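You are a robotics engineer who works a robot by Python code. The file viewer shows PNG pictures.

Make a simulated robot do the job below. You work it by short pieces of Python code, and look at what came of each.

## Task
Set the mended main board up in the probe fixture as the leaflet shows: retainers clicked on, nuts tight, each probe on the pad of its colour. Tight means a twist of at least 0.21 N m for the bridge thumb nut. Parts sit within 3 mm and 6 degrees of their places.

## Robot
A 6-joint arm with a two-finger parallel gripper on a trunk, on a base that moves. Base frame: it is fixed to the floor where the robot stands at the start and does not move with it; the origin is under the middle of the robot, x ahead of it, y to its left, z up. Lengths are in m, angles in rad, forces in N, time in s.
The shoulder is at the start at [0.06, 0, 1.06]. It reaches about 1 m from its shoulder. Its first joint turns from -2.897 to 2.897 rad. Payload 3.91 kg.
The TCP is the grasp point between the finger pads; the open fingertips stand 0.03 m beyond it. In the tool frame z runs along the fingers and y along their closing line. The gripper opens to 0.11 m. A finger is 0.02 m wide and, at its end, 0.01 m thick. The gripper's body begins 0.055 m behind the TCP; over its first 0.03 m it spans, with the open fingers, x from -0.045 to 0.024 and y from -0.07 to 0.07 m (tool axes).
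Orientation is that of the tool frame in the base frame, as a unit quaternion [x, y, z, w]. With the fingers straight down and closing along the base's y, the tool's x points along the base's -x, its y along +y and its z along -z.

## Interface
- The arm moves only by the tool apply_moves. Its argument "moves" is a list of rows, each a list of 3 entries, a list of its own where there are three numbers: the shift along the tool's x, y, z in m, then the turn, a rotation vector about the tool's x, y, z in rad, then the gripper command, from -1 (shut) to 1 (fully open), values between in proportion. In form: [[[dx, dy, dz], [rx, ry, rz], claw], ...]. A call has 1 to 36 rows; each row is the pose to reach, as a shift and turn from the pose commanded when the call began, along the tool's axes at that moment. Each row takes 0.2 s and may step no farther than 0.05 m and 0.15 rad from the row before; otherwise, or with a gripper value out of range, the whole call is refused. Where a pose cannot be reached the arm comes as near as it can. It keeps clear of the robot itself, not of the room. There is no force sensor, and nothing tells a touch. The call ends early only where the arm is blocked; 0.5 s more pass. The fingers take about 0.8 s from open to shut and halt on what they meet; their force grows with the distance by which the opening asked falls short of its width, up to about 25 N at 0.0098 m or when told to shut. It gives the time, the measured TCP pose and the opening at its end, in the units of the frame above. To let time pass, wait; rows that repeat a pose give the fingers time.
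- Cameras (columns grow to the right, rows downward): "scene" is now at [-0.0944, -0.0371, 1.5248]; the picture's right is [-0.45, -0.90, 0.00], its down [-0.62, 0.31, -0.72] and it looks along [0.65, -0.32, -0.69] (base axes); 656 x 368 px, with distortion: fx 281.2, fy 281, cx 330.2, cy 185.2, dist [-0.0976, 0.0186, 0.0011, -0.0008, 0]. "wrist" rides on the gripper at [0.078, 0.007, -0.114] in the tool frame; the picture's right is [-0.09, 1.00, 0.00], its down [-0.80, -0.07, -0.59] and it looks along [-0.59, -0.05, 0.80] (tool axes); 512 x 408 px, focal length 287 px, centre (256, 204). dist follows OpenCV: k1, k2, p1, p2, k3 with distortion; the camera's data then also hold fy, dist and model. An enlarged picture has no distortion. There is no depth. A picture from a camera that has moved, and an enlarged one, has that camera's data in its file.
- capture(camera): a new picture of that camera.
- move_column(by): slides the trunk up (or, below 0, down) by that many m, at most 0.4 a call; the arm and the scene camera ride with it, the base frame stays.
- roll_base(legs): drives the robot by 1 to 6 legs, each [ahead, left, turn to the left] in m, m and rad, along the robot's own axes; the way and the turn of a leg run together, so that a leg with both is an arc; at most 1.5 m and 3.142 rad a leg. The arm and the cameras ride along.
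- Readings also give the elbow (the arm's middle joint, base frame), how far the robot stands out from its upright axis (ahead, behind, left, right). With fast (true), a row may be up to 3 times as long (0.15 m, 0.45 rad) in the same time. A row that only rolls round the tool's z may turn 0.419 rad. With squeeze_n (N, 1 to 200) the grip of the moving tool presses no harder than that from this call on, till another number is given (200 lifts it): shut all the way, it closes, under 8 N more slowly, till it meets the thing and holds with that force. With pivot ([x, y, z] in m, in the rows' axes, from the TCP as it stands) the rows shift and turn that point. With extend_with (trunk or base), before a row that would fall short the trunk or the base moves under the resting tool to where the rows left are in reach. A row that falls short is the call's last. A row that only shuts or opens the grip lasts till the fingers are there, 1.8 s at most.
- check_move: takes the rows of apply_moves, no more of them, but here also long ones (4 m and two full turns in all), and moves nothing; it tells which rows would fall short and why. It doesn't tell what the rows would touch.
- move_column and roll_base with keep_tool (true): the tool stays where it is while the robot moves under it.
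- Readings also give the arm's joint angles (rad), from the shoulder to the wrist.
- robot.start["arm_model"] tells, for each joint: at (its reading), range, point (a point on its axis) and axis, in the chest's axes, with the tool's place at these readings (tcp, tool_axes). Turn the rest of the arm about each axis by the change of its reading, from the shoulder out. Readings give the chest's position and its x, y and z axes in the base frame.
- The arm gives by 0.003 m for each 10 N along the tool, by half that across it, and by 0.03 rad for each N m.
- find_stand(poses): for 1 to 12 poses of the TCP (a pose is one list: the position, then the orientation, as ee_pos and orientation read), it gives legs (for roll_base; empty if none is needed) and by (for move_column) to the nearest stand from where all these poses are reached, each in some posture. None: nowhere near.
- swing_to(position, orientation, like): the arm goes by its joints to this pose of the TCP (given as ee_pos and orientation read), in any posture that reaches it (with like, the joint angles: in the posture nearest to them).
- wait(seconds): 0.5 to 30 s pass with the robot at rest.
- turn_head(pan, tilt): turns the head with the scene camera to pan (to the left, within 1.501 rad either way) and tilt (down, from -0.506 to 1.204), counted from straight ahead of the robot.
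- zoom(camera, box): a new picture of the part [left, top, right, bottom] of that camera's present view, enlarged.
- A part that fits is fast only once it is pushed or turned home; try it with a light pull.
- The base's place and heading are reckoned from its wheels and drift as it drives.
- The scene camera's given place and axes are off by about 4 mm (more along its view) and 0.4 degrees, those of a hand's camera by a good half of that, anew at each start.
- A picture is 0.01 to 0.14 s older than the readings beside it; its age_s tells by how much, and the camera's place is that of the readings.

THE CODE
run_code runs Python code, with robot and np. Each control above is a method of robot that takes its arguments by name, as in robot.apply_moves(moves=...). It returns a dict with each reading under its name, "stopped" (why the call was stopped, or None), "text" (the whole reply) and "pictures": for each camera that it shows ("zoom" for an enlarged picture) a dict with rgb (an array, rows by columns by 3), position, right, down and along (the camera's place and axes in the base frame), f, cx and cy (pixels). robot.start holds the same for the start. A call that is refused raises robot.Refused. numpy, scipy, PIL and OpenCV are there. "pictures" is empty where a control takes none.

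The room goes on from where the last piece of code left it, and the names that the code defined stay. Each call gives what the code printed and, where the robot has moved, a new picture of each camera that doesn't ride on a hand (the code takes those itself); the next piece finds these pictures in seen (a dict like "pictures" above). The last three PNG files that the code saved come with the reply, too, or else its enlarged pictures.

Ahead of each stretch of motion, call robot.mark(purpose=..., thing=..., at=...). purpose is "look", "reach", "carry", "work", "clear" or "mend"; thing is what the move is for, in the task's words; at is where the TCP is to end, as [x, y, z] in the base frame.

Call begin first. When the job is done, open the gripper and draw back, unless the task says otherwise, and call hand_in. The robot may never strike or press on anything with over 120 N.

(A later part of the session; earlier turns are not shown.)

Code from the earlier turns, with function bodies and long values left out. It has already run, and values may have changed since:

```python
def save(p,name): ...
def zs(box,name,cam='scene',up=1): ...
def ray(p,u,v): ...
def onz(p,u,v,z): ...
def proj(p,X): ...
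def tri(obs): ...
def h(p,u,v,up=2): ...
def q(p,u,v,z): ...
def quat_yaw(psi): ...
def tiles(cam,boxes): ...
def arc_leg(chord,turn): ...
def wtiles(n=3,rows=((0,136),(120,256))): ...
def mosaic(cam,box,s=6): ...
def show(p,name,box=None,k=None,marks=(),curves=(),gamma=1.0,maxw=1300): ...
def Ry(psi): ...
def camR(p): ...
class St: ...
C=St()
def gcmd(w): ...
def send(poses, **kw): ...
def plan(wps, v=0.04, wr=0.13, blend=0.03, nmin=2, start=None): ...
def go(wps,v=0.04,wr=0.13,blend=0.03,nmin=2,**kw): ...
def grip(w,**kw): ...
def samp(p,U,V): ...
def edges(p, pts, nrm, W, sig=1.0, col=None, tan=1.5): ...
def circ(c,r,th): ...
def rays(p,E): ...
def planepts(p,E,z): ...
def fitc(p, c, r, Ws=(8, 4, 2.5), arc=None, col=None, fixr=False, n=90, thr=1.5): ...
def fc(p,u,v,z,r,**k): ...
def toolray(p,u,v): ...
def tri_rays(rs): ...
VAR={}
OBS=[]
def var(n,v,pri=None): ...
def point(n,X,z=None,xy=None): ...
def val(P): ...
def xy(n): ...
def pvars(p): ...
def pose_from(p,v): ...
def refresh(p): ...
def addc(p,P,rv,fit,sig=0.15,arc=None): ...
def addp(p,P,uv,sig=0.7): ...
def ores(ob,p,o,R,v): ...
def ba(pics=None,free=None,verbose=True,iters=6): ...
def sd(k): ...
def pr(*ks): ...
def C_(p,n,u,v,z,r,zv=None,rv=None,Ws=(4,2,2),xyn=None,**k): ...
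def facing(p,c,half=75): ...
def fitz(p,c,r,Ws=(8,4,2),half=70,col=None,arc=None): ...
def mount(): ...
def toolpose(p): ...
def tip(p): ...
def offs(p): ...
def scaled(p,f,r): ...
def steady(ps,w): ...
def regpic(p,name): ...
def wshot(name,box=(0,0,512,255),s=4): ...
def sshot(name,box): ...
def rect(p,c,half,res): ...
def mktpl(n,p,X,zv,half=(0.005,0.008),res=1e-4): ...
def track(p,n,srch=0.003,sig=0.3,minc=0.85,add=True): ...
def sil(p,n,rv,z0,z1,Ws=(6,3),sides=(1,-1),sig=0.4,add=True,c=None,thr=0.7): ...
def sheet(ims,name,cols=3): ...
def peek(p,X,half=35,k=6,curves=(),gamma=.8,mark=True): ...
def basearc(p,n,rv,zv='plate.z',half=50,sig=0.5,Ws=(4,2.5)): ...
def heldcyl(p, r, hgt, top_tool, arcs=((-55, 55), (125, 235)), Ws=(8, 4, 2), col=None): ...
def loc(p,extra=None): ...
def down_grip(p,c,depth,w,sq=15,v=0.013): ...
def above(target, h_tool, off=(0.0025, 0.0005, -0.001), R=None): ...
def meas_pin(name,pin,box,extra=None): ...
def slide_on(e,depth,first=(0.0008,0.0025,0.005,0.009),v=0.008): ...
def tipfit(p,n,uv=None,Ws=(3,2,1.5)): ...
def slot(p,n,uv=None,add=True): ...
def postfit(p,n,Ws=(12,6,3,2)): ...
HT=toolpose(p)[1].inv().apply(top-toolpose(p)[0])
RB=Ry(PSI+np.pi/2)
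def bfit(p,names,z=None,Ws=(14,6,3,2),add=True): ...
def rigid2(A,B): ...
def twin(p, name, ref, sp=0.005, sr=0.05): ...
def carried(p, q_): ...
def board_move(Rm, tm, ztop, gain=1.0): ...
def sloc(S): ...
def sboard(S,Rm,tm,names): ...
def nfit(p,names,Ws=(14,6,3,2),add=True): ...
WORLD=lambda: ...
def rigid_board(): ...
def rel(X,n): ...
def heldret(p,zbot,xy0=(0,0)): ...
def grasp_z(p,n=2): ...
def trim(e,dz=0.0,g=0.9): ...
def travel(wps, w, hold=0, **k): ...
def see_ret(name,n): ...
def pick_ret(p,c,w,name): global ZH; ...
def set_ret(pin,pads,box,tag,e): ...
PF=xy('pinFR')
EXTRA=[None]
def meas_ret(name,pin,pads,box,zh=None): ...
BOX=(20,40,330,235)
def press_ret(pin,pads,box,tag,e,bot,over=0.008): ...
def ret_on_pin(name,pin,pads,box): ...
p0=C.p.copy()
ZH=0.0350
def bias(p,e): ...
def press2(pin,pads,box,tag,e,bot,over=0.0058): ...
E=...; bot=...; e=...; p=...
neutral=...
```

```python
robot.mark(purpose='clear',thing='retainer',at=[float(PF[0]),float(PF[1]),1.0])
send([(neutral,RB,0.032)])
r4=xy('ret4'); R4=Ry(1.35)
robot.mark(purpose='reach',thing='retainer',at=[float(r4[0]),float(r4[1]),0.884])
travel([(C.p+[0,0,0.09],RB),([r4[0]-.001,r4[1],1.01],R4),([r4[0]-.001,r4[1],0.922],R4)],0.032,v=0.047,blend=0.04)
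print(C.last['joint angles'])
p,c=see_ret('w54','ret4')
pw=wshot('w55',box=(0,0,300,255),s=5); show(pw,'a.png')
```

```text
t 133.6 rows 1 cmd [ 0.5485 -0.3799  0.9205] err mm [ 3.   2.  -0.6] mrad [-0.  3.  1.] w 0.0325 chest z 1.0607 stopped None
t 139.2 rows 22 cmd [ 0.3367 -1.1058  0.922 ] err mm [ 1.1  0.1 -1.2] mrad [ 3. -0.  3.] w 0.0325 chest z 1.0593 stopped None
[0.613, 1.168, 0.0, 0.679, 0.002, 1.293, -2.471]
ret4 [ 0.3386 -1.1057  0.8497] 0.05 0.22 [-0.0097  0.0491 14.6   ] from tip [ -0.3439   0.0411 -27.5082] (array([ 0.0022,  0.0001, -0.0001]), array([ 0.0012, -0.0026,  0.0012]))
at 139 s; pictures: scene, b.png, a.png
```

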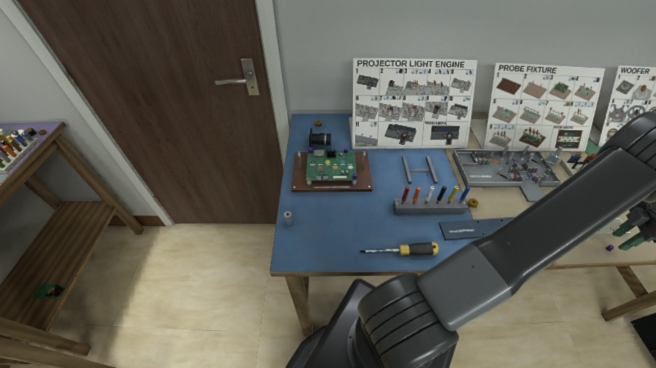

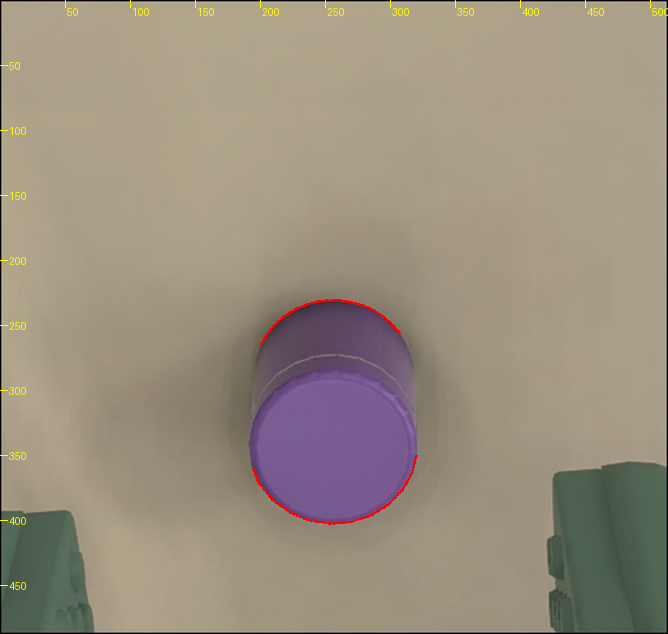

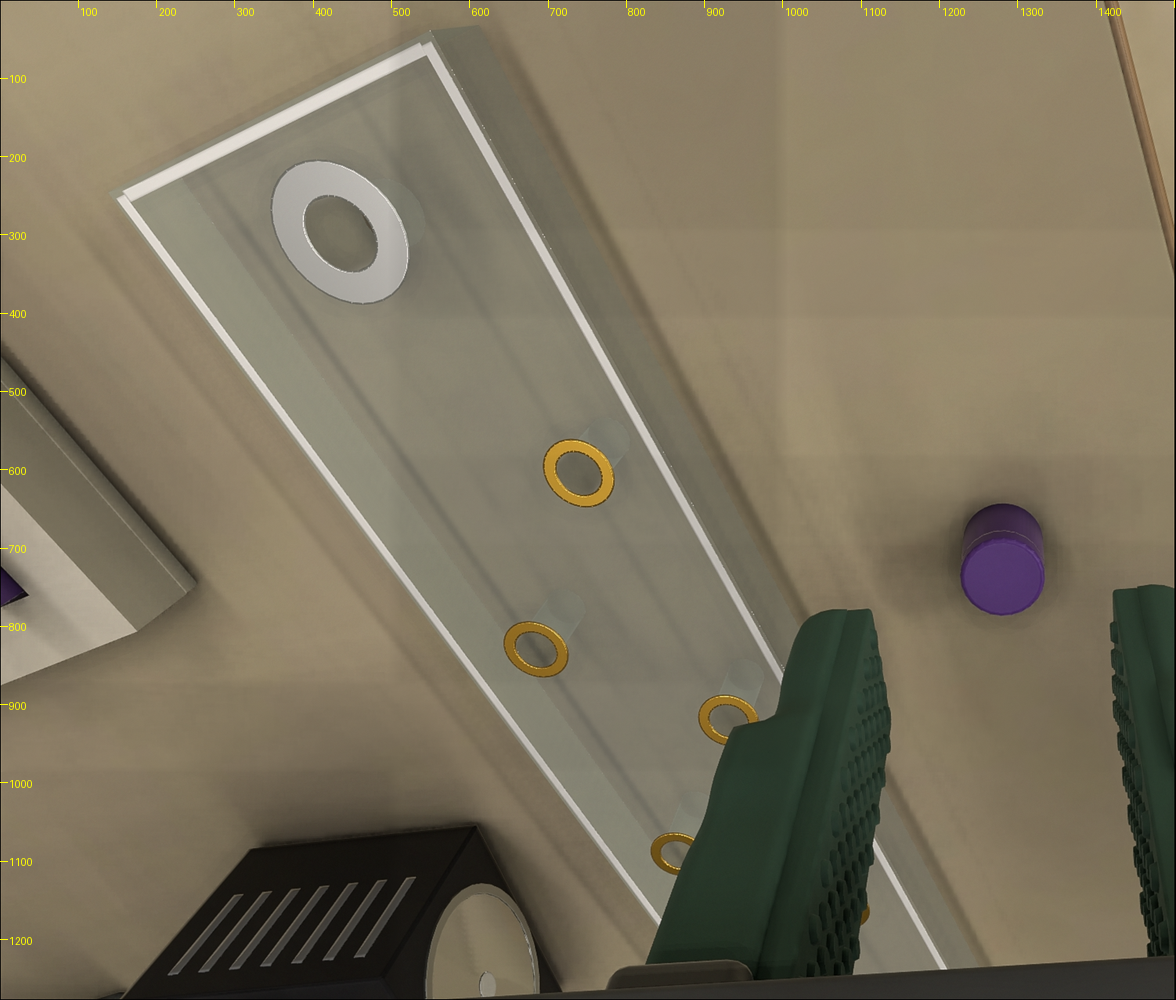

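```python
hb=pick_ret(p,c+[0,0,0.0008],0.032,'w56')
PF=xy('pinFL')
robot.mark(purpose='carry',thing='retainer onto front left pin',at=[float(PF[0]),float(PF[1]),0.92])
t=above([*PF,VAR['pinTip.z']+0.004],hb,off=(0.001,0.0007,-0.0005),R=RB)
go([(C.p+[0,0,0.125],R4,0),([t[0],t[1],1.005],RB,0),(t,RB,0)],v=0.047,wr=0.145,blend=0.035)
BOX=(20,0,330,235)
EXTRA[0]=lambda p:(postfit(p,'postL'),)
p,e,bot,E=meas_ret('w57','pinFL',['pRed','pBlack','pYellow','pOrange'],BOX); e=bias(p,e)
show(p,'a.png',curves=E)
```

```text
t 140.6 rows 5 cmd [ 0.3364 -1.1058  0.8851] err mm [-0.5 -0.4 -1.1] mrad [ 3. -0.  3.] w 0.0325 chest z 1.0593 stopped None
t 141.4 rows 1 cmd [ 0.3364 -1.1058  0.8851] err mm [-0.1 -0.6 -1.3] mrad [4. 1. 3.] w 0.0133 chest z 1.0593 stopped None
bottom tool [ 0.64 -0.25 33.6 ] res 0.06 0.22 top-bottom mm [-0.05 -0.08 14.6 ]
t 147.6 rows 25 cmd [ 0.5414 -0.2397  0.934 ] err mm [ 1.4  1.2 -1. ] mrad [-1.  1. -3.] w 0.0133 chest z 1.0582 stopped None
{'pRed': (0.14, 7.57), 'pBlack': (0.22, 7.59), 'pYellow': (0.27, 7.59)}
rms 0.45 worst [(np.float64(0.7), 'w57', 'npRed.x', 'c'), (np.float64(0.3), 'w57', 'npBlack.x', 'c'), (np.float64(0.2), 'w57', 'npYellow.x', 'c')]
(('postL', nan, np.float64(3.0)),)
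rms 0.45 worst [(np.float64(0.7), 'w57', 'npRed.x', 'c'), (np.float64(0.3), 'w57', 'npBlack.x', 'c'), (np.float64(0.2), 'w57', 'npYellow.x', 'c')]
bottom tool [ 0.65 -0.24 33.6 ] res 0.07 0.15 top-bottom mm [ 0.02 -0.12 14.6 ]
pin-bottom [ 0.6736 -0.6967 -3.6217] gap to board 13.98 (array([ 0.0003,  0.0014, -0.0009]), array([ 0.0007,  0.0021, -0.0024]))
at 148 s; pictures: scene, a.png
```

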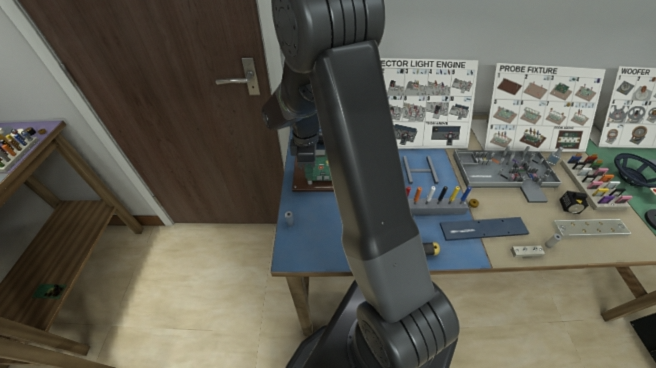

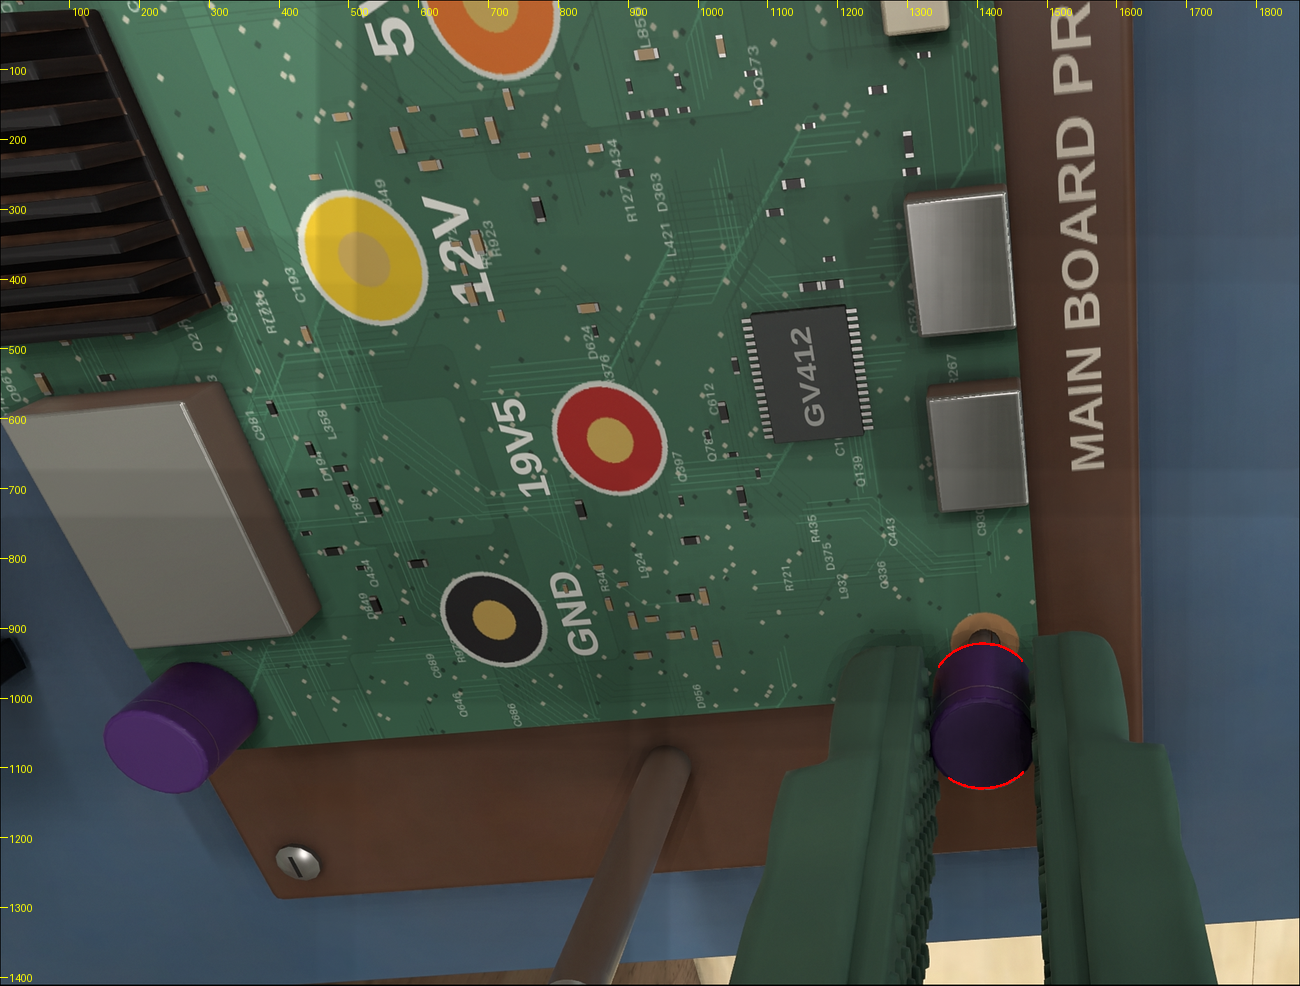

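```python
EXTRA[0]=lambda p:(track(p,'txt3'),track(p,'txt4'))
BOX=(85,20,330,215); pads=['pRed','pBlack','pYellow']
for k in range(3):
    trim(e,min(0,e[2]+0.0015))
    p,e,bot,E=meas_ret('w58_%d'%k,'pinFL',pads,BOX); e=bias(p,e)
    if np.linalg.norm(e[:2])<0.95e-3: break
if np.linalg.norm(e[:2])<1e-3: neutral=press2('pinFL',pads,BOX,'w59',e,bot,over=0.0055)
```

```text
t 148.1 rows 1 cmd [ 0.542  -0.2401  0.9319] err mm [ 1.7  2.3 -1.1] mrad [-2.  4. -3.] w 0.0133 chest z 1.0582 stopped None
{'pRed': (0.14, 7.59), 'pBlack': (0.23, 7.62), 'pYellow': (0.26, 7.61)}
rms 0.44 worst [(np.float64(0.7), 'w58_0', 'npRed.x', 'c'), (np.float64(0.3), 'w58_0', 'npBlack.x', 'c'), (np.float64(0.2), 'w58_0', 'npYellow.x', 'c')]
((array([-0.12,  0.05]), 0.98), (array([-0.15,  0.03]), 0.99))
rms 0.69 worst [(np.float64(0.9), 'w58_0', 'npRed.x', 'c'), (np.float64(0.9), 'w58_0', 'txt4.x', 'p'), (np.float64(0.8), 'w58_0', 'txt3.x', 'p'), (np.float64(0.2), 'w58_0', 'npYellow.x', 'c'), (np.float64(0.2), 'w58_0', 'npBlack.x', 'c')]
bottom tool [ 0.66 -0.23 33.61] res 0.06 0.12 top-bottom mm [ 0.02 -0.11 14.6 ]
pin-bottom [-0.0068 -0.9843 -0.7941] gap to board 11.15 (array([ 0.0004,  0.0021, -0.0016]), array([ 0.0001,  0.0003, -0.0022]))
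t 149.7 rows 7 cmd [ 0.5419 -0.2407  0.9152] err mm [0.4 1.8 4.2] mrad [ 1. -1.  1.] w 0.0133 chest z 1.06 stopped None
rms 0.42 worst [(np.float64(0.5), 'w59_s', 'npRed.x', 'c'), (np.float64(0.3), 'w59_s', 'npBlack.x', 'c')]
rms 0.84 worst [(np.float64(1.1), 'w59_s', 'txt4.x', 'p'), (np.float64(1.0), 'w59_s', 'npRed.x', 'c'), (np.float64(0.8), 'w59_s', 'txt3.x', 'p'), (np.float64(0.3), 'w59_s', 'npBlack.x', 'c')]
apparent height of rim mm 0.39 of top 0.18 side 0.07 tips above board 3.6 (array([0.0003, 0.0019, 0.0039]), array([ 0.0051, -0.0027, -0.0013]))
t 150.3 rows 2 cmd [ 0.5419 -0.2407  0.9197] err mm [ 0.4  1.8 -0.3] mrad [4. 4. 1.] w 0.0132 chest z 1.0596 stopped None
t 151.1 rows 3 cmd [ 0.5419 -0.2407  0.9227] err mm [ 0.5  1.8 -3.2] mrad [3. 6. 1.] w 0.0135 chest z 1.06 stopped None
rms 0.37 worst [(np.float64(0.5), 'w59_p', 'npRed.x', 'c'), (np.float64(0.2), 'w59_p', 'npBlack.x', 'c')]
rms 0.83 worst [(np.float64(1.0), 'w59_p', 'txt4.x', 'p'), (np.float64(0.9), 'w59_p', 'npRed.x', 'c'), (np.float64(0.9), 'w59_p', 'txt3.x', 'p'), (np.float64(0.1), 'w59_p', 'npBlack.x', 'c')]
apparent height of rim mm 0.41 of top 0.21 side 0.07 tips above board 3.6 (array([ 0.0003,  0.0018, -0.0036]), array([ 0.0039,  0.0014, -0.0028]))
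retainer rose mm 0.02 hand rose 0.0
at 151 s; pictures: scene, a.png
```

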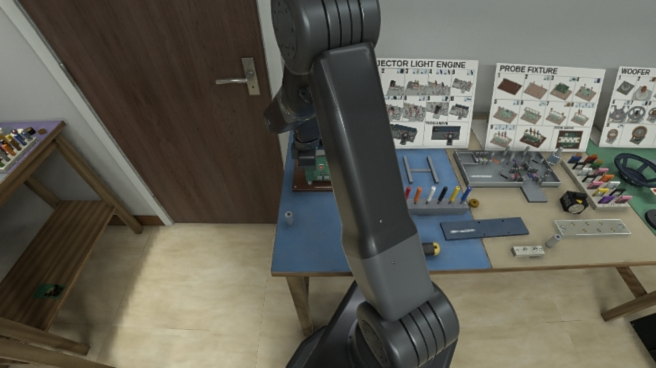

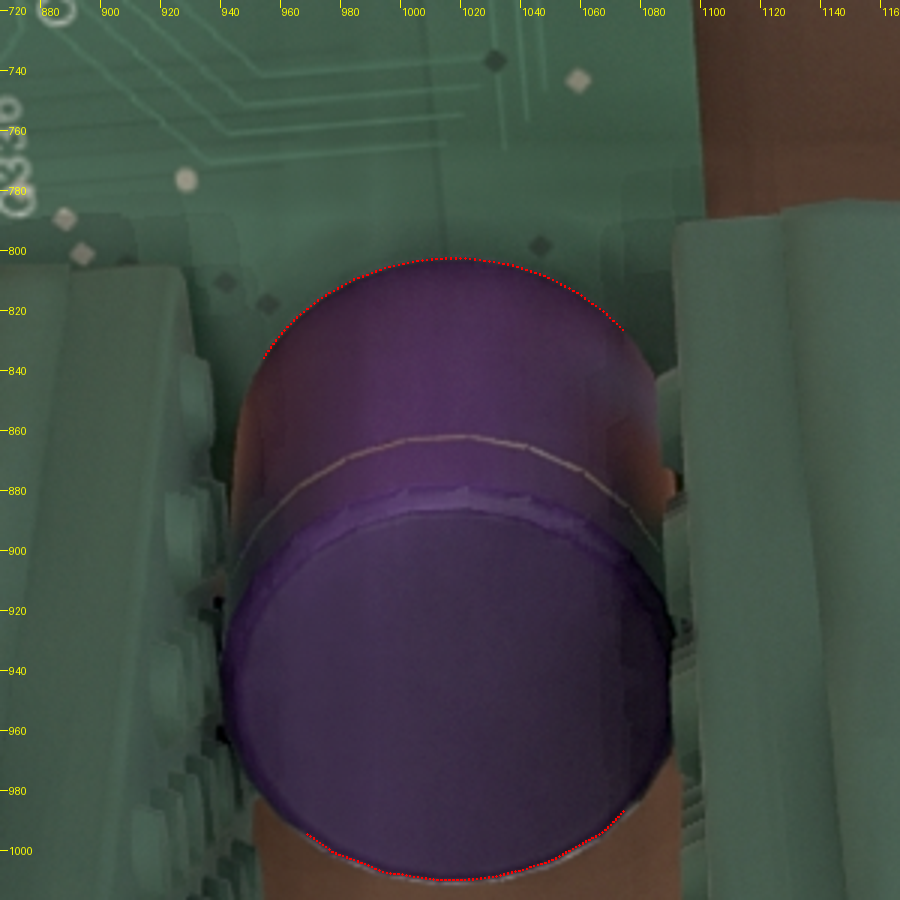

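```python
robot.mark(purpose='clear',thing='retainer',at=[float(PF[0]),float(PF[1]),0.96])
send([(neutral,RB,0.044)])
s=xy('sl1')
robot.mark(purpose='reach',thing='sleeve',at=[float(s[0]),float(s[1]),0.908])
travel([(C.p+[0,0,0.05],RB),([s[0],s[1],0.965],RB),([s[0],s[1],0.945],RB)],0.044,v=0.04,blend=0.02)
def see_cyl(name,n,zv,r,box=(200,80,312,200)):
    p=wshot(name,box=box,s=6)
    f=fitc(p,[*xy(n),VAR[zv]],r,Ws=(25,10,4,2)); c=scaled(p,f,r); print(n,c,round(f['res'],2),'from tip',(c-tip(p))*1e3,offs(p))
    fi=fitc(p,f['c'],.0045,Ws=(8,3,2)); print('bore r',fi['r']/f['r']*r,fi['res'])
    show(p,'b.png',k=1.3,curves=[f['E'],fi['E']],gamma=.8); return p,c
p,c=see_cyl('w60','sl1','slTop.z',.01)
print(fitz(p,[*c[:2],c[2]-.046],.01,col=(-1,-1,-1))['c']-c)
```

```text
t 151.7 rows 1 cmd [ 0.5419 -0.2407  0.9197] err mm [ 0.5  0.7 -0.4] mrad [-6.  3. -2.] w 0.0439 chest z 1.0603 stopped None
t 153.4 rows 7 cmd [ 0.3996 -0.1958  0.945 ] err mm [-0.4  0.8 -0.6] mrad [-3. -0. -2.] w 0.0439 chest z 1.0607 stopped None
sl1 [ 0.3995 -0.1952  0.8959] 0.1 from tip [  1.2512  -0.3771 -18.3837] (array([-0.0014,  0.0009, -0.0007]), array([-0.0011, -0.0006, -0.0002]))
bore r 0.0044805707306811455 0.03382262276709948
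[ 0.      0.     -0.0444]
at 153 s; pictures: scene, b.png
```

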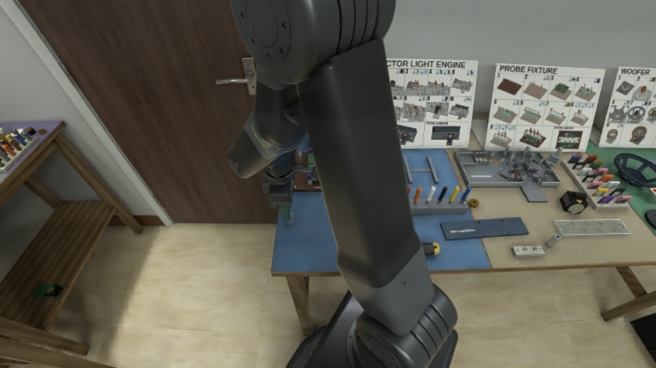

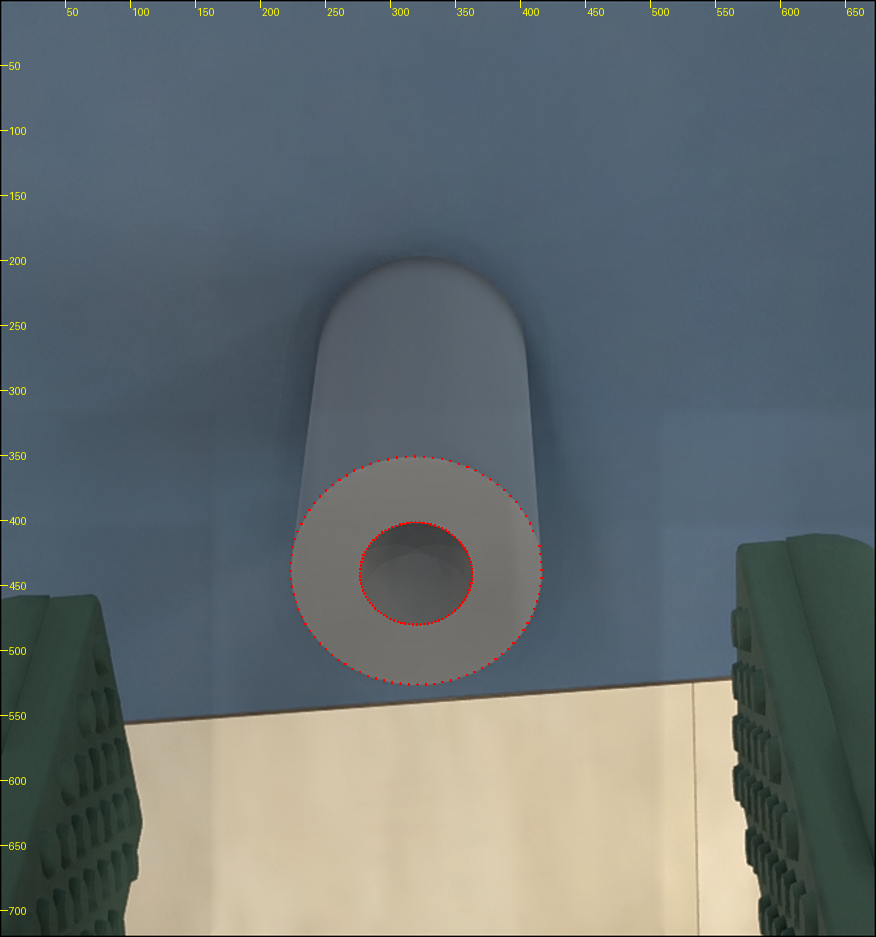

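```python
print(fitz(p,[*c[:2],c[2]-.046],.01,Ws=(4,2),col=(1,1,1))['c']-c)
down_grip(p,c,0.017,0.044,sq=20)
PF=xy('postL'); HS=0.046
robot.mark(purpose='carry',thing='sleeve onto left post',at=[float(PF[0]),float(PF[1]),0.923])
t=above([*PF,VAR['postTop.z']+0.005],[0,0,0.013+HS],off=(0.0005,0.0007,-0.0005),R=RB)
go([(C.p+[0.01,0,0.108],RB,0),(t+[0,0,0.012],RB,0),(t,RB,0)],v=0.04,blend=0.025)
def meas_sl(name,post,pads,box,Ws=(15,6,3,2)):
    global HT
    p=wshot(name,box=box,s=6); print(nfit(p,pads,Ws=(22,8,3,2)))
    if any(o['pic']==name for o in OBS): loc(p)
    if EXTRA[0]: print(EXTRA[0](p)); loc(p)
    top,bot,E=heldcyl(p,.01,HS,HT,Ws=Ws); o,R=toolpose(p); HT=R.inv().apply(top-o)
    e=np.r_[xy(post),VAR['postTop.z']]-bot; print('post-bottom',e*1e3,offs(p)); return p,e,top,bot,E
HT=np.array([0,0,.013]); EXTRA[0]=lambda p:(sil(p,'postL','post.r',.868,.89),basearc(p,'postL','post.r'))
p,e,top,bot,E=meas_sl('w61','postL',['pRed','pBlack','pYellow'],(128,0,384,225))
show(p,'a.png',curves=E)
```

```text
[ 0.      0.     -0.0463]
t 154.5 rows 4 cmd [ 0.4009 -0.1962  0.9096] err mm [ 0.4  1.4 -2.2] mrad [-3. -0. -2.] w 0.0439 chest z 1.0607 stopped None
t 155.9 rows 1 cmd [ 0.4009 -0.1962  0.9096] err mm [ 0.6  1.3 -0.6] mrad [-4.  1. -2.] w 0.0191 chest z 1.0607 stopped None
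t 158.2 rows 9 cmd [ 0.5997 -0.2077  1.0042] err mm [3.1 0.1 0. ] mrad [-4.  1. -2.] w 0.0191 chest z 1.0593 stopped None
{'pRed': (0.08, 7.59), 'pBlack': (0.18, 7.62)}
rms 0.4 worst [(np.float64(0.5), 'w61', 'npRed.x', 'c'), (np.float64(0.3), 'w61', 'npBlack.x', 'c')]
([(1, 0.06), (-1, 0.11)], ('postL', np.float64(0.17), 0.26))
rms 0.7 worst [(np.float64(1.3), 'w61', 'postL.x', 's'), (np.float64(0.5), 'w61', 'postL.x', 's'), (np.float64(0.5), 'w61', 'npRed.x', 'c'), (np.float64(0.4), 'w61', 'npBlack.x', 'c'), (np.float64(0.4), 'w61', 'postL.x', 'c')]
top tool [-0.05 -0.25 13.08] res 0.11 0.1 bottom-top mm [  0.07  -0.09 -46.  ]
post-bottom [-2.175  -0.4318 -4.1939] (array([ 0.0024,  0.0011, -0.0012]), array([-0.0029, -0.0002, -0.0032]))
at 158 s; pictures: scene, a.png
```

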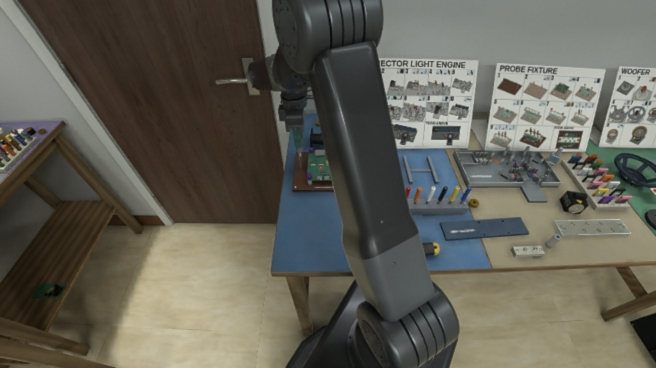

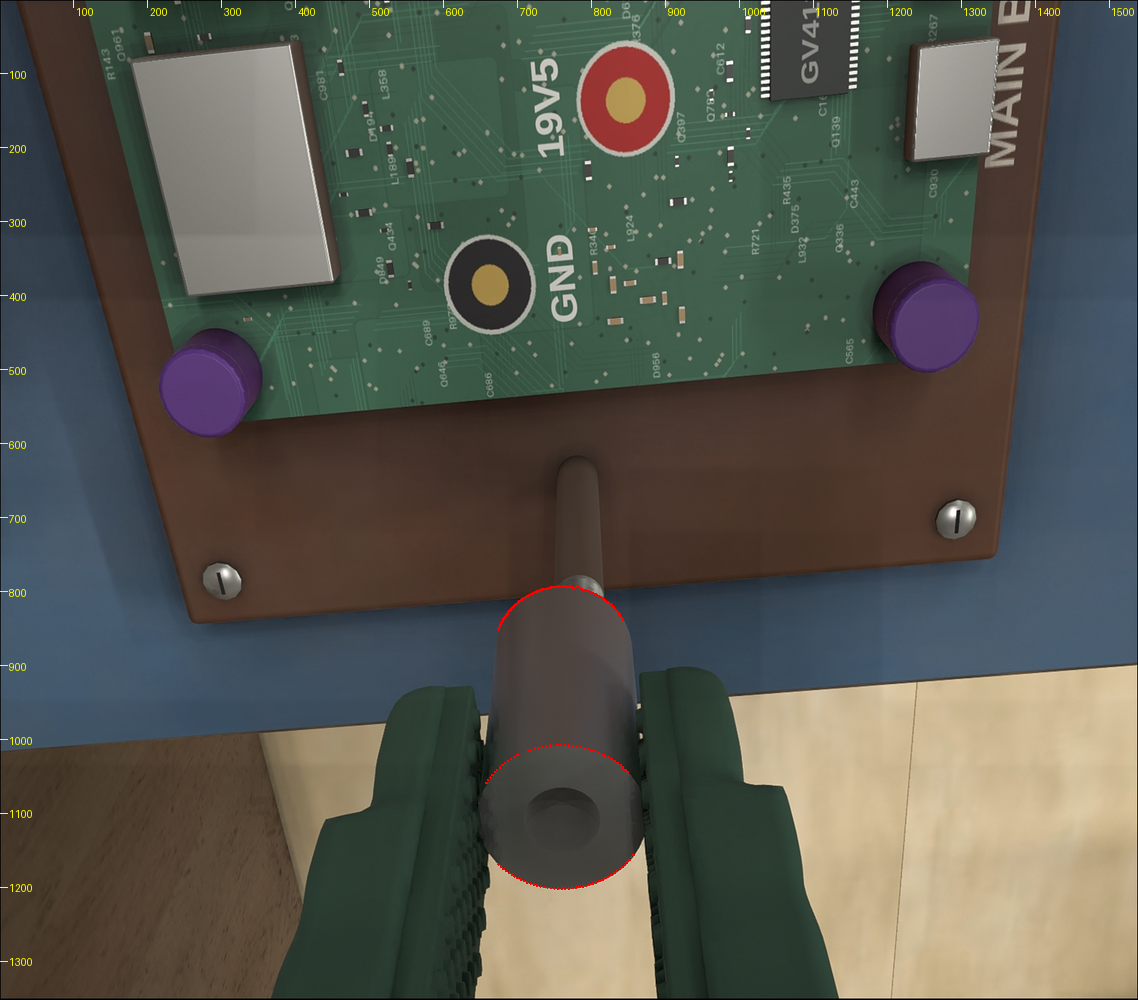

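```python
EXTRA[0]=lambda p:(slot(p,'scFL'),slot(p,'scBL'),sil(p,'postL','post.r',.868,.89))
def set_sleeve(post,pads,box,tag,e):
    for k in range(3):
        trim(e,min(0,e[2]+0.0015))
        p,e,top,bot,E=meas_sl('%s_%d'%(tag,k),post,pads,box,Ws=(6,3,2))
        if np.linalg.norm(e[:2])<0.9e-3: break
    else: raise RuntimeError('not centred')
    p0=C.p+[e[0]*.8,e[1]*.8,0]; D=bot[2]-VAR['plate.z']-0.0005
    send([(p0-[0,0,z],C.R,0) for z in (0.0008,0.0025,0.005,0.009,0.015)])
    p,e,top,bot,E=meas_sl(tag+'_in',post,pads,box,Ws=(6,3,2))
    if e[2]<0.009: show(p,'a.png',curves=E); raise RuntimeError('not on the post')
    go([(C.p-[0,0,bot[2]-VAR['plate.z']-0.0003],C.R,0)],v=0.015)
    p=wshot(tag+'_e',box=(170,60,340,235),s=4); show(p,'a.png',k=1.3)
set_sleeve('postL',['pRed','pBlack'],(128,0,384,215),'w62',e)
```

```text
t 158.6 rows 1 cmd [ 0.5978 -0.2081  1.0015] err mm [1.2 1.6 0.4] mrad [-4.  1. -2.] w 0.0191 chest z 1.0593 stopped None
{'pRed': (0.09, 7.58), 'pBlack': (0.18, 7.61)}
rms 0.36 worst [(np.float64(0.5), 'w62_0', 'npRed.x', 'c'), (np.float64(0.2), 'w62_0', 'npBlack.x', 'c')]
(('scFL', array([1273.5342,  715.2479]), 0.86), ('scBL', array([274.2538, 798.5408]), 0.88), [(1, 0.08), (-1, 0.06)])
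rms 0.83 worst [(np.float64(1.5), 'w62_0', 'postL.x', 's'), (np.float64(0.8), 'w62_0', 'scFL.x', 'p'), (np.float64(0.7), 'w62_0', 'postL.x', 's'), (np.float64(0.6), 'w62_0', 'scBL.x', 'p'), (np.float64(0.5), 'w62_0', 'npRed.x', 'c')]
top tool [-0.11 -0.26 13.16] res 0.11 0.11 bottom-top mm [ -0.01  -0.17 -46.  ]
post-bottom [ 1.0779 -0.0086 -1.9724] (array([ 0.0011,  0.0011, -0.0007]), array([-0.0042,  0.0013, -0.003 ]))
t 159.3 rows 1 cmd [ 0.5987 -0.2081  1.001 ] err mm [ 1.5  1.7 -0.8] mrad [-3.  3. -2.] w 0.0191 chest z 1.0593 stopped None
{'pRed': (0.1, 7.55), 'pBlack': (0.19, 7.58)}
rms 0.36 worst [(np.float64(0.5), 'w62_1', 'npRed.x', 'c'), (np.float64(0.1), 'w62_1', 'npBlack.x', 'c')]
(('scFL', array([1283.4559,  718.787 ]), 0.87), ('scBL', array([280.8879, 802.8607]), 0.88), [(1, 0.05), (-1, 0.03)])
rms 0.85 worst [(np.float64(1.4), 'w62_1', 'postL.x', 's'), (np.float64(1.0), 'w62_1', 'scFL.x', 'p'), (np.float64(0.7), 'w62_1', 'scBL.x', 'p'), (np.float64(0.7), 'w62_1', 'postL.x', 's'), (np.float64(0.6), 'w62_1', 'npRed.x', 'c')]
top tool [-0.06 -0.26 13.09] res 0.1 0.09 bottom-top mm [ -0.02  -0.11 -46.  ]
post-bottom [-0.2079  0.3142 -0.854 ] (array([ 0.0014,  0.0008, -0.0014]), array([-0.0031,  0.0017, -0.0034]))
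t 160.7 rows 5 cmd [ 0.5986 -0.2078  0.986 ] err mm [ 1.9 -0.3 -1.6] mrad [-1.  1. -2.] w 0.0191 chest z 1.0593 stopped None
{'pRed': (0.09, 7.57), 'pBlack': (0.2, 7.6)}
rms 0.39 worst [(np.float64(0.5), 'w62_in', 'npRed.x', 'c'), (np.float64(0.2), 'w62_in', 'npBlack.x', 'c')]
(('scFL', array([1306.0504,  757.0045]), 0.87), ('scBL', array([252.445, 842.315]), 0.89), [(1, 0.05), (-1, 0.11)])
rms 0.86 worst [(np.float64(1.5), 'w62_in', 'postL.x', 's'), (np.float64(0.8), 'w62_in', 'scBL.x', 'p'), (np.float64(0.8), 'w62_in', 'scFL.x', 'p'), (np.float64(0.7), 'w62_in', 'postL.x', 's'), (np.float64(0.6), 'w62_in', 'npRed.x', 'c')]
top tool [ 0.07 -0.26 12.89] res 0.13 0.08 bottom-top mm [  0.15   0.07 -46.  ]
post-bottom [ 0.6783  0.2891 14.1813] (array([ 0.0006,  0.0005, -0.0016]), array([-0.0012, -0.0024, -0.0031]))
t 162.2 rows 6 cmd [ 0.5986 -0.2078  0.9247] err mm [ 2.3  0.7 -0.7] mrad [-2.  4. -2.] w 0.0191 chest z 1.0593 stopped None
at 162 s; pictures: scene, a.png
```

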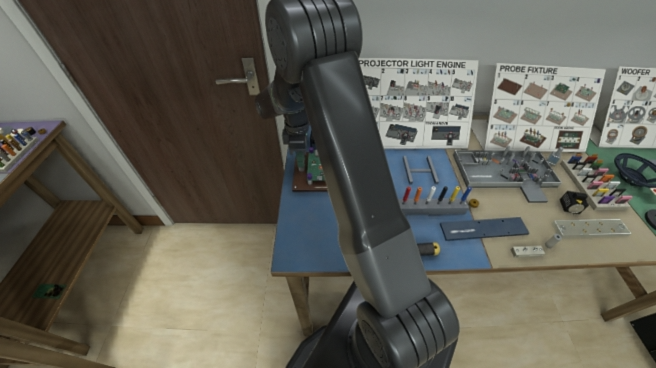

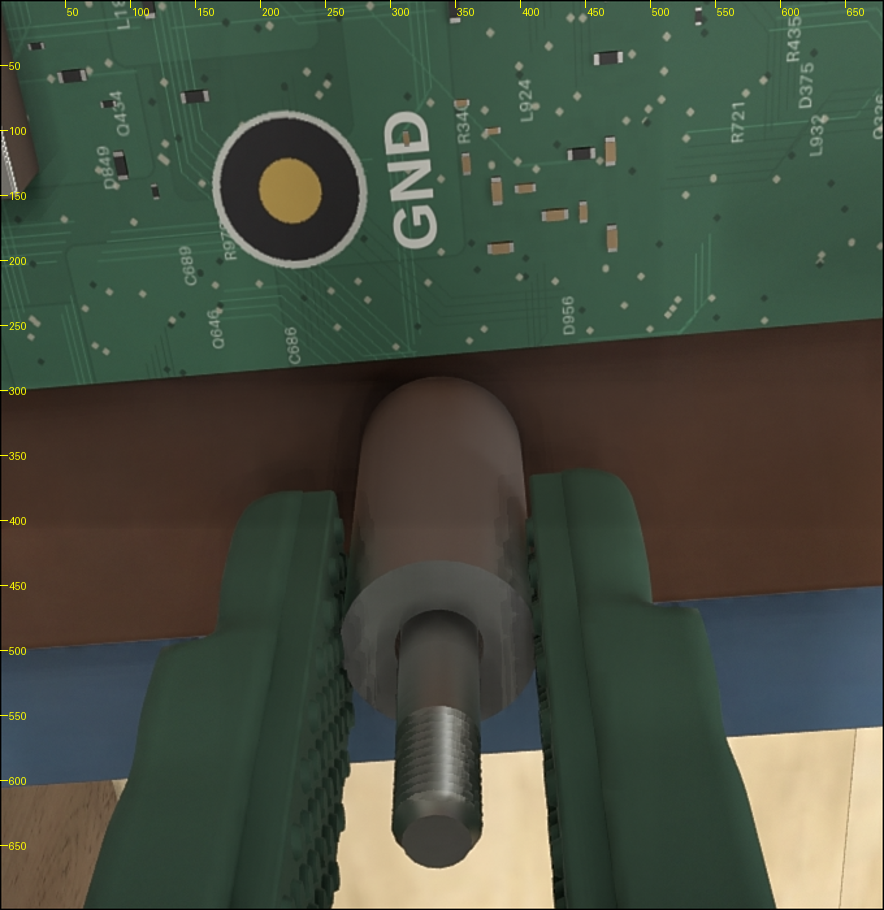

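```python
robot.mark(purpose='clear',thing='sleeve',at=[float(PF[0]),float(PF[1]),1.0])
grip(0.044)
s=xy('sl2')
robot.mark(purpose='reach',thing='sleeve',at=[float(s[0]),float(s[1]),0.909])
travel([(C.p+[0,0,0.085],RB),([s[0],s[1],1.005],RB),([s[0],s[1],0.945],RB)],0.044,v=0.047,blend=0.03)
print(C.last['joint angles'])
p,c=see_cyl('w63','sl2','slTop.z',.01)
pw=wshot('w64',box=(0,0,512,255),s=4); show(pw,'a.png')
```

```text
t 163.0 rows 1 cmd [ 0.5986 -0.2078  0.9247] err mm [ 2.  -0.1 -2.7] mrad [-4.  4. -2.] w 0.0439 chest z 1.0593 stopped None
t 168.2 rows 21 cmd [ 0.3504 -0.9216  0.945 ] err mm [ 1.  -0.2 -1.5] mrad [-3.  3. -2.] w 0.0439 chest z 1.0604 stopped None
[0.443, 0.808, 0.0, 1.36, -0.003, 0.972, -2.566]
sl2 [ 0.3494 -0.9211  0.8949] 0.1 from tip [ -0.7383  -0.2821 -17.3771] (array([-0.0003,  0.0007, -0.0028]), array([ 0.0005,  0.0024, -0.0016]))
bore r 0.004475187910414408 0.030474413344183875
at 168 s; pictures: scene, b.png, a.png
```

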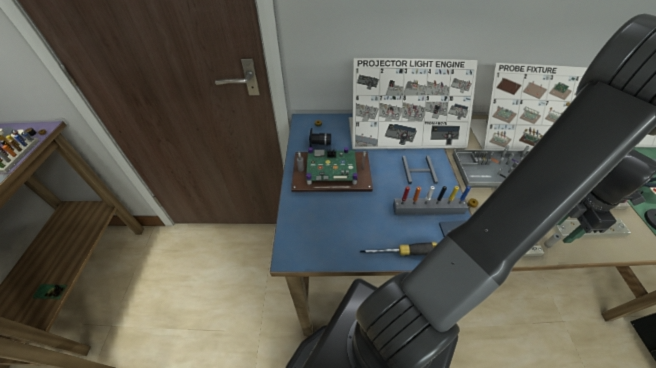

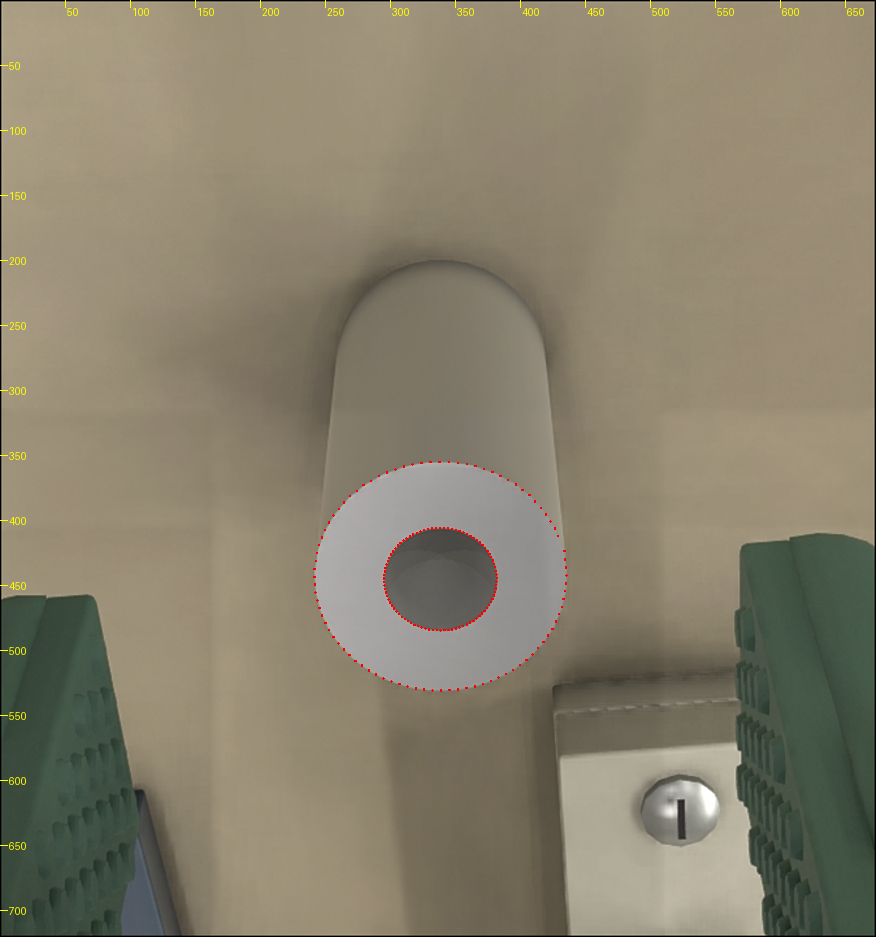

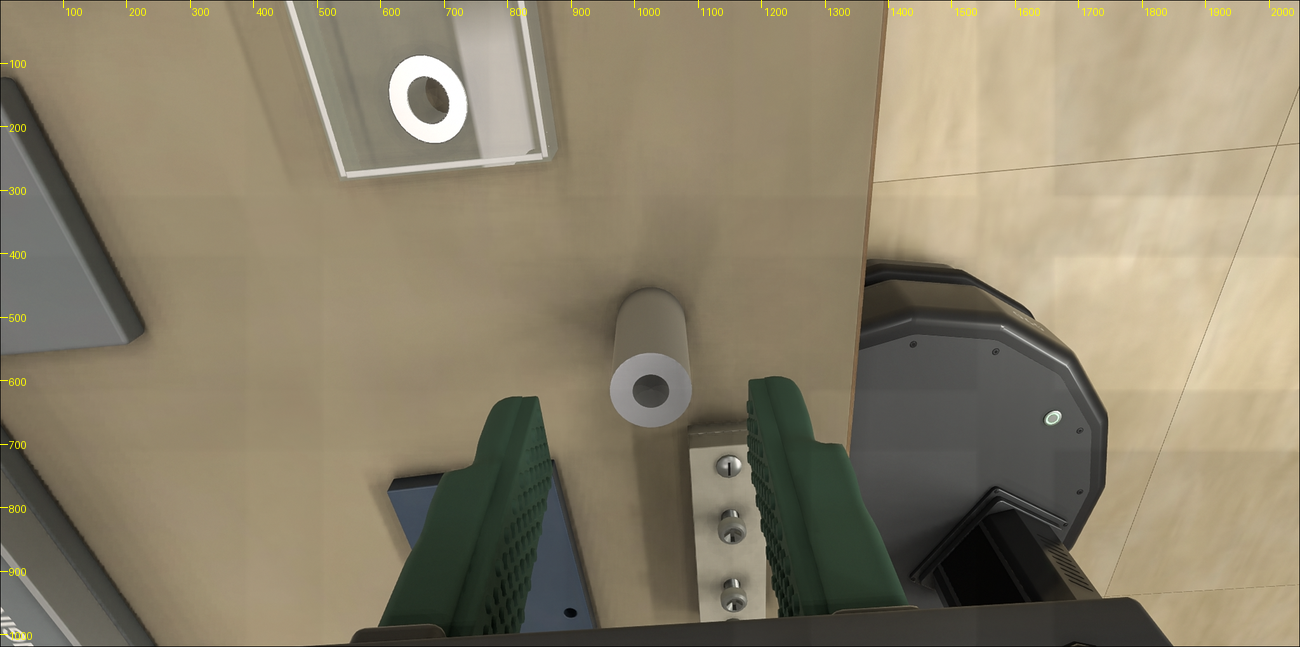

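```python
down_grip(p,c,0.016,0.044,sq=20)
PF=xy('postR')
robot.mark(purpose='carry',thing='sleeve onto right post',at=[float(PF[0]),float(PF[1]),0.923])
t=above([*PF,VAR['postTop.z']+0.005],[0,0,0.014+HS],off=(0.001,0.0007,-0.0008),R=RB)
go([(C.p+[0,0,0.125],RB,0),([t[0],t[1],1.035],RB,0),(t,RB,0)],v=0.045,blend=0.03)
HT=np.array([0,0,.014]); EXTRA[0]=lambda p:(slot(p,'scFR'),slot(p,'scBR'))
p=wshot('w65',box=(100,0,400,235),s=6)
show(p,'a.png',marks=[proj(p,[*xy(n),VAR['screw.z']]) for n in ('scFR','scBR')]+[proj(p,[*xy('np'+n),VAR['board.z']]) for n in ('White','Blue')])
```

```text
t 169.3 rows 4 cmd [ 0.3497 -0.9218  0.9116] err mm [ 0.3  1.6 -0.5] mrad [-2.  4. -2.] w 0.0439 chest z 1.0604 stopped None
t 170.8 rows 1 cmd [ 0.3497 -0.9218  0.9116] err mm [ 0.7  1.3 -0.2] mrad [ 6.  3. -2.] w 0.0189 chest z 1.0604 stopped None
t 175.5 rows 18 cmd [ 0.6082 -0.4076  1.0055] err mm [-1.4  2.2  0.2] mrad [-1.  1.  1.] w 0.0189 chest z 1.0597 stopped None
at 176 s; pictures: scene, a.png
```

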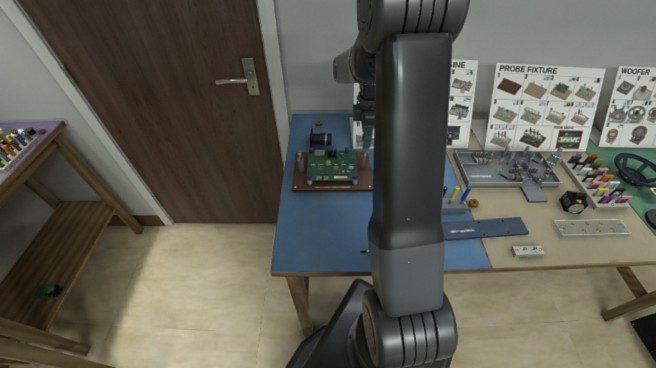

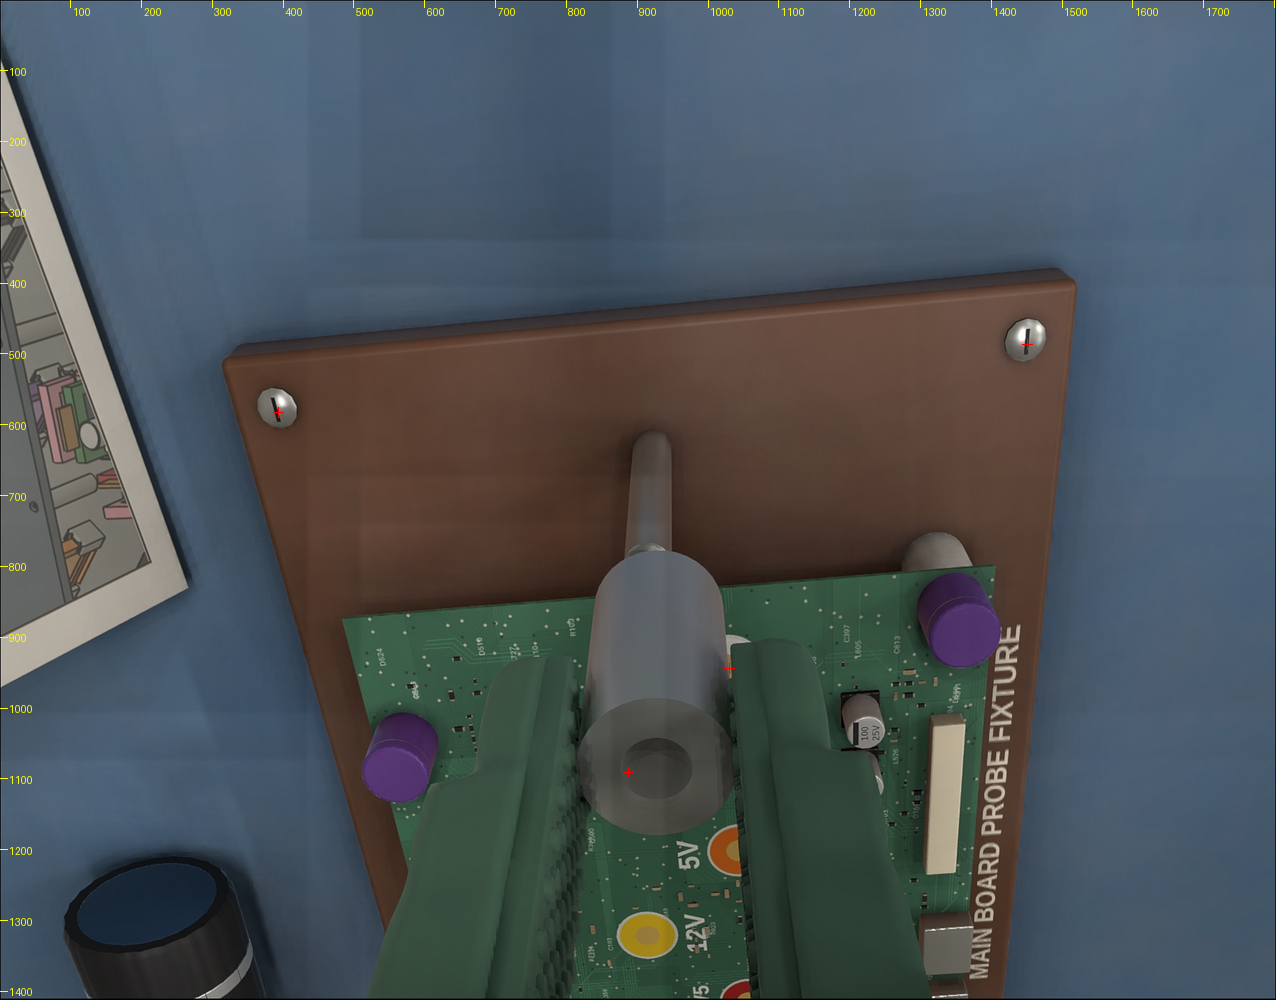

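```python
def ex_R(p):
    a=(slot(p,'scFR'),slot(p,'scBR')); loc(p)
    return a,sil(p,'postR','post.r',.868,.89),track(p,'txt1')
print(nfit(p,['pYellow']),ex_R(p)); loc(p)
top,bot,E=heldcyl(p,.01,HS,HT,Ws=(15,6,3,2)); o,R=toolpose(p); HT=R.inv().apply(top-o)
e=np.r_[PF,VAR['postTop.z']]-bot; print(e*1e3,offs(p))
EXTRA[0]=ex_R
set_sleeve('postR',['pYellow'],(128,60,384,240),'w66',e)
```

```text
rms 0.45 worst [(np.float64(0.6), 'w65', 'scFR.x', 'p'), (np.float64(0.5), 'w65', 'scBR.x', 'p'), (np.float64(0.3), 'w65', 'npYellow.x', 'c')]
{'pYellow': (0.16, 7.61)} ((('scFR', array([1449.9014,  482.9159]), 0.83), ('scBR', array([389.011 , 578.6441]), 0.9)), [(1, 0.06), (-1, 0.01)], (array([-0.12, -0.02]), 0.98))
rms 0.55 worst [(np.float64(0.8), 'w65', 'scBR.x', 'p'), (np.float64(0.7), 'w65', 'postR.x', 's'), (np.float64(0.6), 'w65', 'postR.x', 's'), (np.float64(0.4), 'w65', 'txt1.x', 'p'), (np.float64(0.3), 'w65', 'scFR.x', 'p')]
top tool [8.84 0.66 0.49] res 0.7 0.2 bottom-top mm [  0.68   0.51 -46.  ]
[  1.9308   7.4216 -18.9434] (array([-0.0013,  0.0017, -0.0004]), array([ 0.0006, -0.0019, -0.002 ]))
t 176.2 rows 1 cmd [ 0.61   -0.4009  0.988 ] err mm [0.3 1.8 1. ] mrad [-0.  3. -2.] w 0.0188 chest z 1.0598 stopped None
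{'pYellow': (0.16, 7.57)}
rms 0.16 worst [(np.float64(0.2), 'w66_0', 'npYellow.x', 'c')]
rms 0.57 worst [(np.float64(0.9), 'w66_0', 'scBR.x', 'p'), (np.float64(0.3), 'w66_0', 'npYellow.x', 'c'), (np.float64(0.2), 'w66_0', 'scFR.x', 'p')]
((('scFR', array([1334.2716,  100.4392]), 0.83), ('scBR', array([191.8073, 204.5497]), 0.89)), [(1, 0.03), (-1, 0.07)], (array([-0.02, -0.02]), 0.97))
rms 0.54 worst [(np.float64(1.0), 'w66_0', 'scBR.x', 'p'), (np.float64(0.5), 'w66_0', 'postR.x', 's'), (np.float64(0.5), 'w66_0', 'postR.x', 's'), (np.float64(0.3), 'w66_0', 'npYellow.x', 'c'), (np.float64(0.3), 'w66_0', 'scFR.x', 'p')]
top tool [10.09  0.76 -1.63] res 0.16 0.77 bottom-top mm [  0.26   0.29 -46.  ]
post-bottom [ 0.0199  2.2598 -4.4164] (array([-0.0008,  0.0016,  0.0004]), array([-0.0002,  0.0013, -0.0012]))
t 176.8 rows 1 cmd [ 0.61   -0.3989  0.9851] err mm [0.7 1.5 1.5] mrad [-3.  3. -2.] w 0.0183 chest z 1.0592 stopped None
{'pYellow': (0.15, 7.6)}
rms 0.13 worst [(np.float64(0.1), 'w66_1', 'npYellow.x', 'c')]
rms 0.44 worst [(np.float64(0.7), 'w66_1', 'scBR.x', 'p'), (np.float64(0.3), 'w66_1', 'scFR.x', 'p'), (np.float64(0.2), 'w66_1', 'npYellow.x', 'c')]
((('scFR', array([1336.3409,   94.4084]), 0.83), ('scBR', array([187.9124, 198.9069]), 0.9)), [(1, 0.06), (-1, 0.02)], (array([-0.09,  0.05]), 0.97))
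rms 0.49 worst [(np.float64(0.8), 'w66_1', 'scBR.x', 'p'), (np.float64(0.7), 'w66_1', 'postR.x', 's'), (np.float64(0.4), 'w66_1', 'txt1.x', 'p'), (np.float64(0.3), 'w66_1', 'scFR.x', 'p'), (np.float64(0.3), 'w66_1', 'postR.x', 's')]
top tool [11.37  1.02 -4.  ] res 0.59 0.35 bottom-top mm [  0.01  -1.05 -46.  ]
post-bottom [ 0.371   3.8345 -6.0061] (array([-0.0007,  0.0006,  0.0025]), array([-0.0015,  0.0024, -0.0011]))
t 177.3 rows 1 cmd [ 0.6103 -0.3954  0.9806] err mm [ 0.1 -1.4  4.3] mrad [-8. -0. -5.] w 0.018 chest z 1.0592 stopped None
{'pYellow': (0.16, 7.63)}
rms 0.39 worst [(np.float64(0.4), 'w66_2', 'npYellow.x', 'c')]
rms 0.51 worst [(np.float64(0.7), 'w66_2', 'scFR.x', 'p'), (np.float64(0.5), 'w66_2', 'scBR.x', 'p'), (np.float64(0.3), 'w66_2', 'npYellow.x', 'c')]
((('scFR', array([1340.777 ,   85.2891]), 0.84), ('scBR', array([178.6243, 193.3015]), 0.9)), [(1, 0.12), (-1, 0.02)], (array([-0.17,  0.04]), 0.97))
rms 0.58 worst [(np.float64(0.8), 'w66_2', 'postR.x', 's'), (np.float64(0.8), 'w66_2', 'scBR.x', 'p'), (np.float64(0.6), 'w66_2', 'txt1.x', 'p'), (np.float64(0.4), 'w66_2', 'postR.x', 's'), (np.float64(0.4), 'w66_2', 'scFR.x', 'p')]
top tool [12.8   1.31 -6.4 ] res 0.59 0.93 bottom-top mm [  0.28  -0.25 -46.  ]
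post-bottom [ 0.9365  2.4479 -6.1324] (array([-0.0016, -0.001 ,  0.0047]), array([-0.006 ,  0.    , -0.0032]))
Traceback (most recent call last):
  File "code86", line 8, in <module>
    set_sleeve('postR',['pYellow'],(128,60,384,240),'w66',e)
    ~~~~~~~~~~^^^^^^^^^^^^^^^^^^^^^^^^^^^^^^^^^^^^^^^^^^^^^^
  File "code83", line 7, in set_sleeve
    else: raise RuntimeError('not centred')
          ^^^^^^^^^^^^^^^^^^^^^^^^^^^^^^^^^
RuntimeError: not centred
at 177 s; pictures: scene, 1172_zoom.png, 1173_zoom.png, 1174_zoom.png
```

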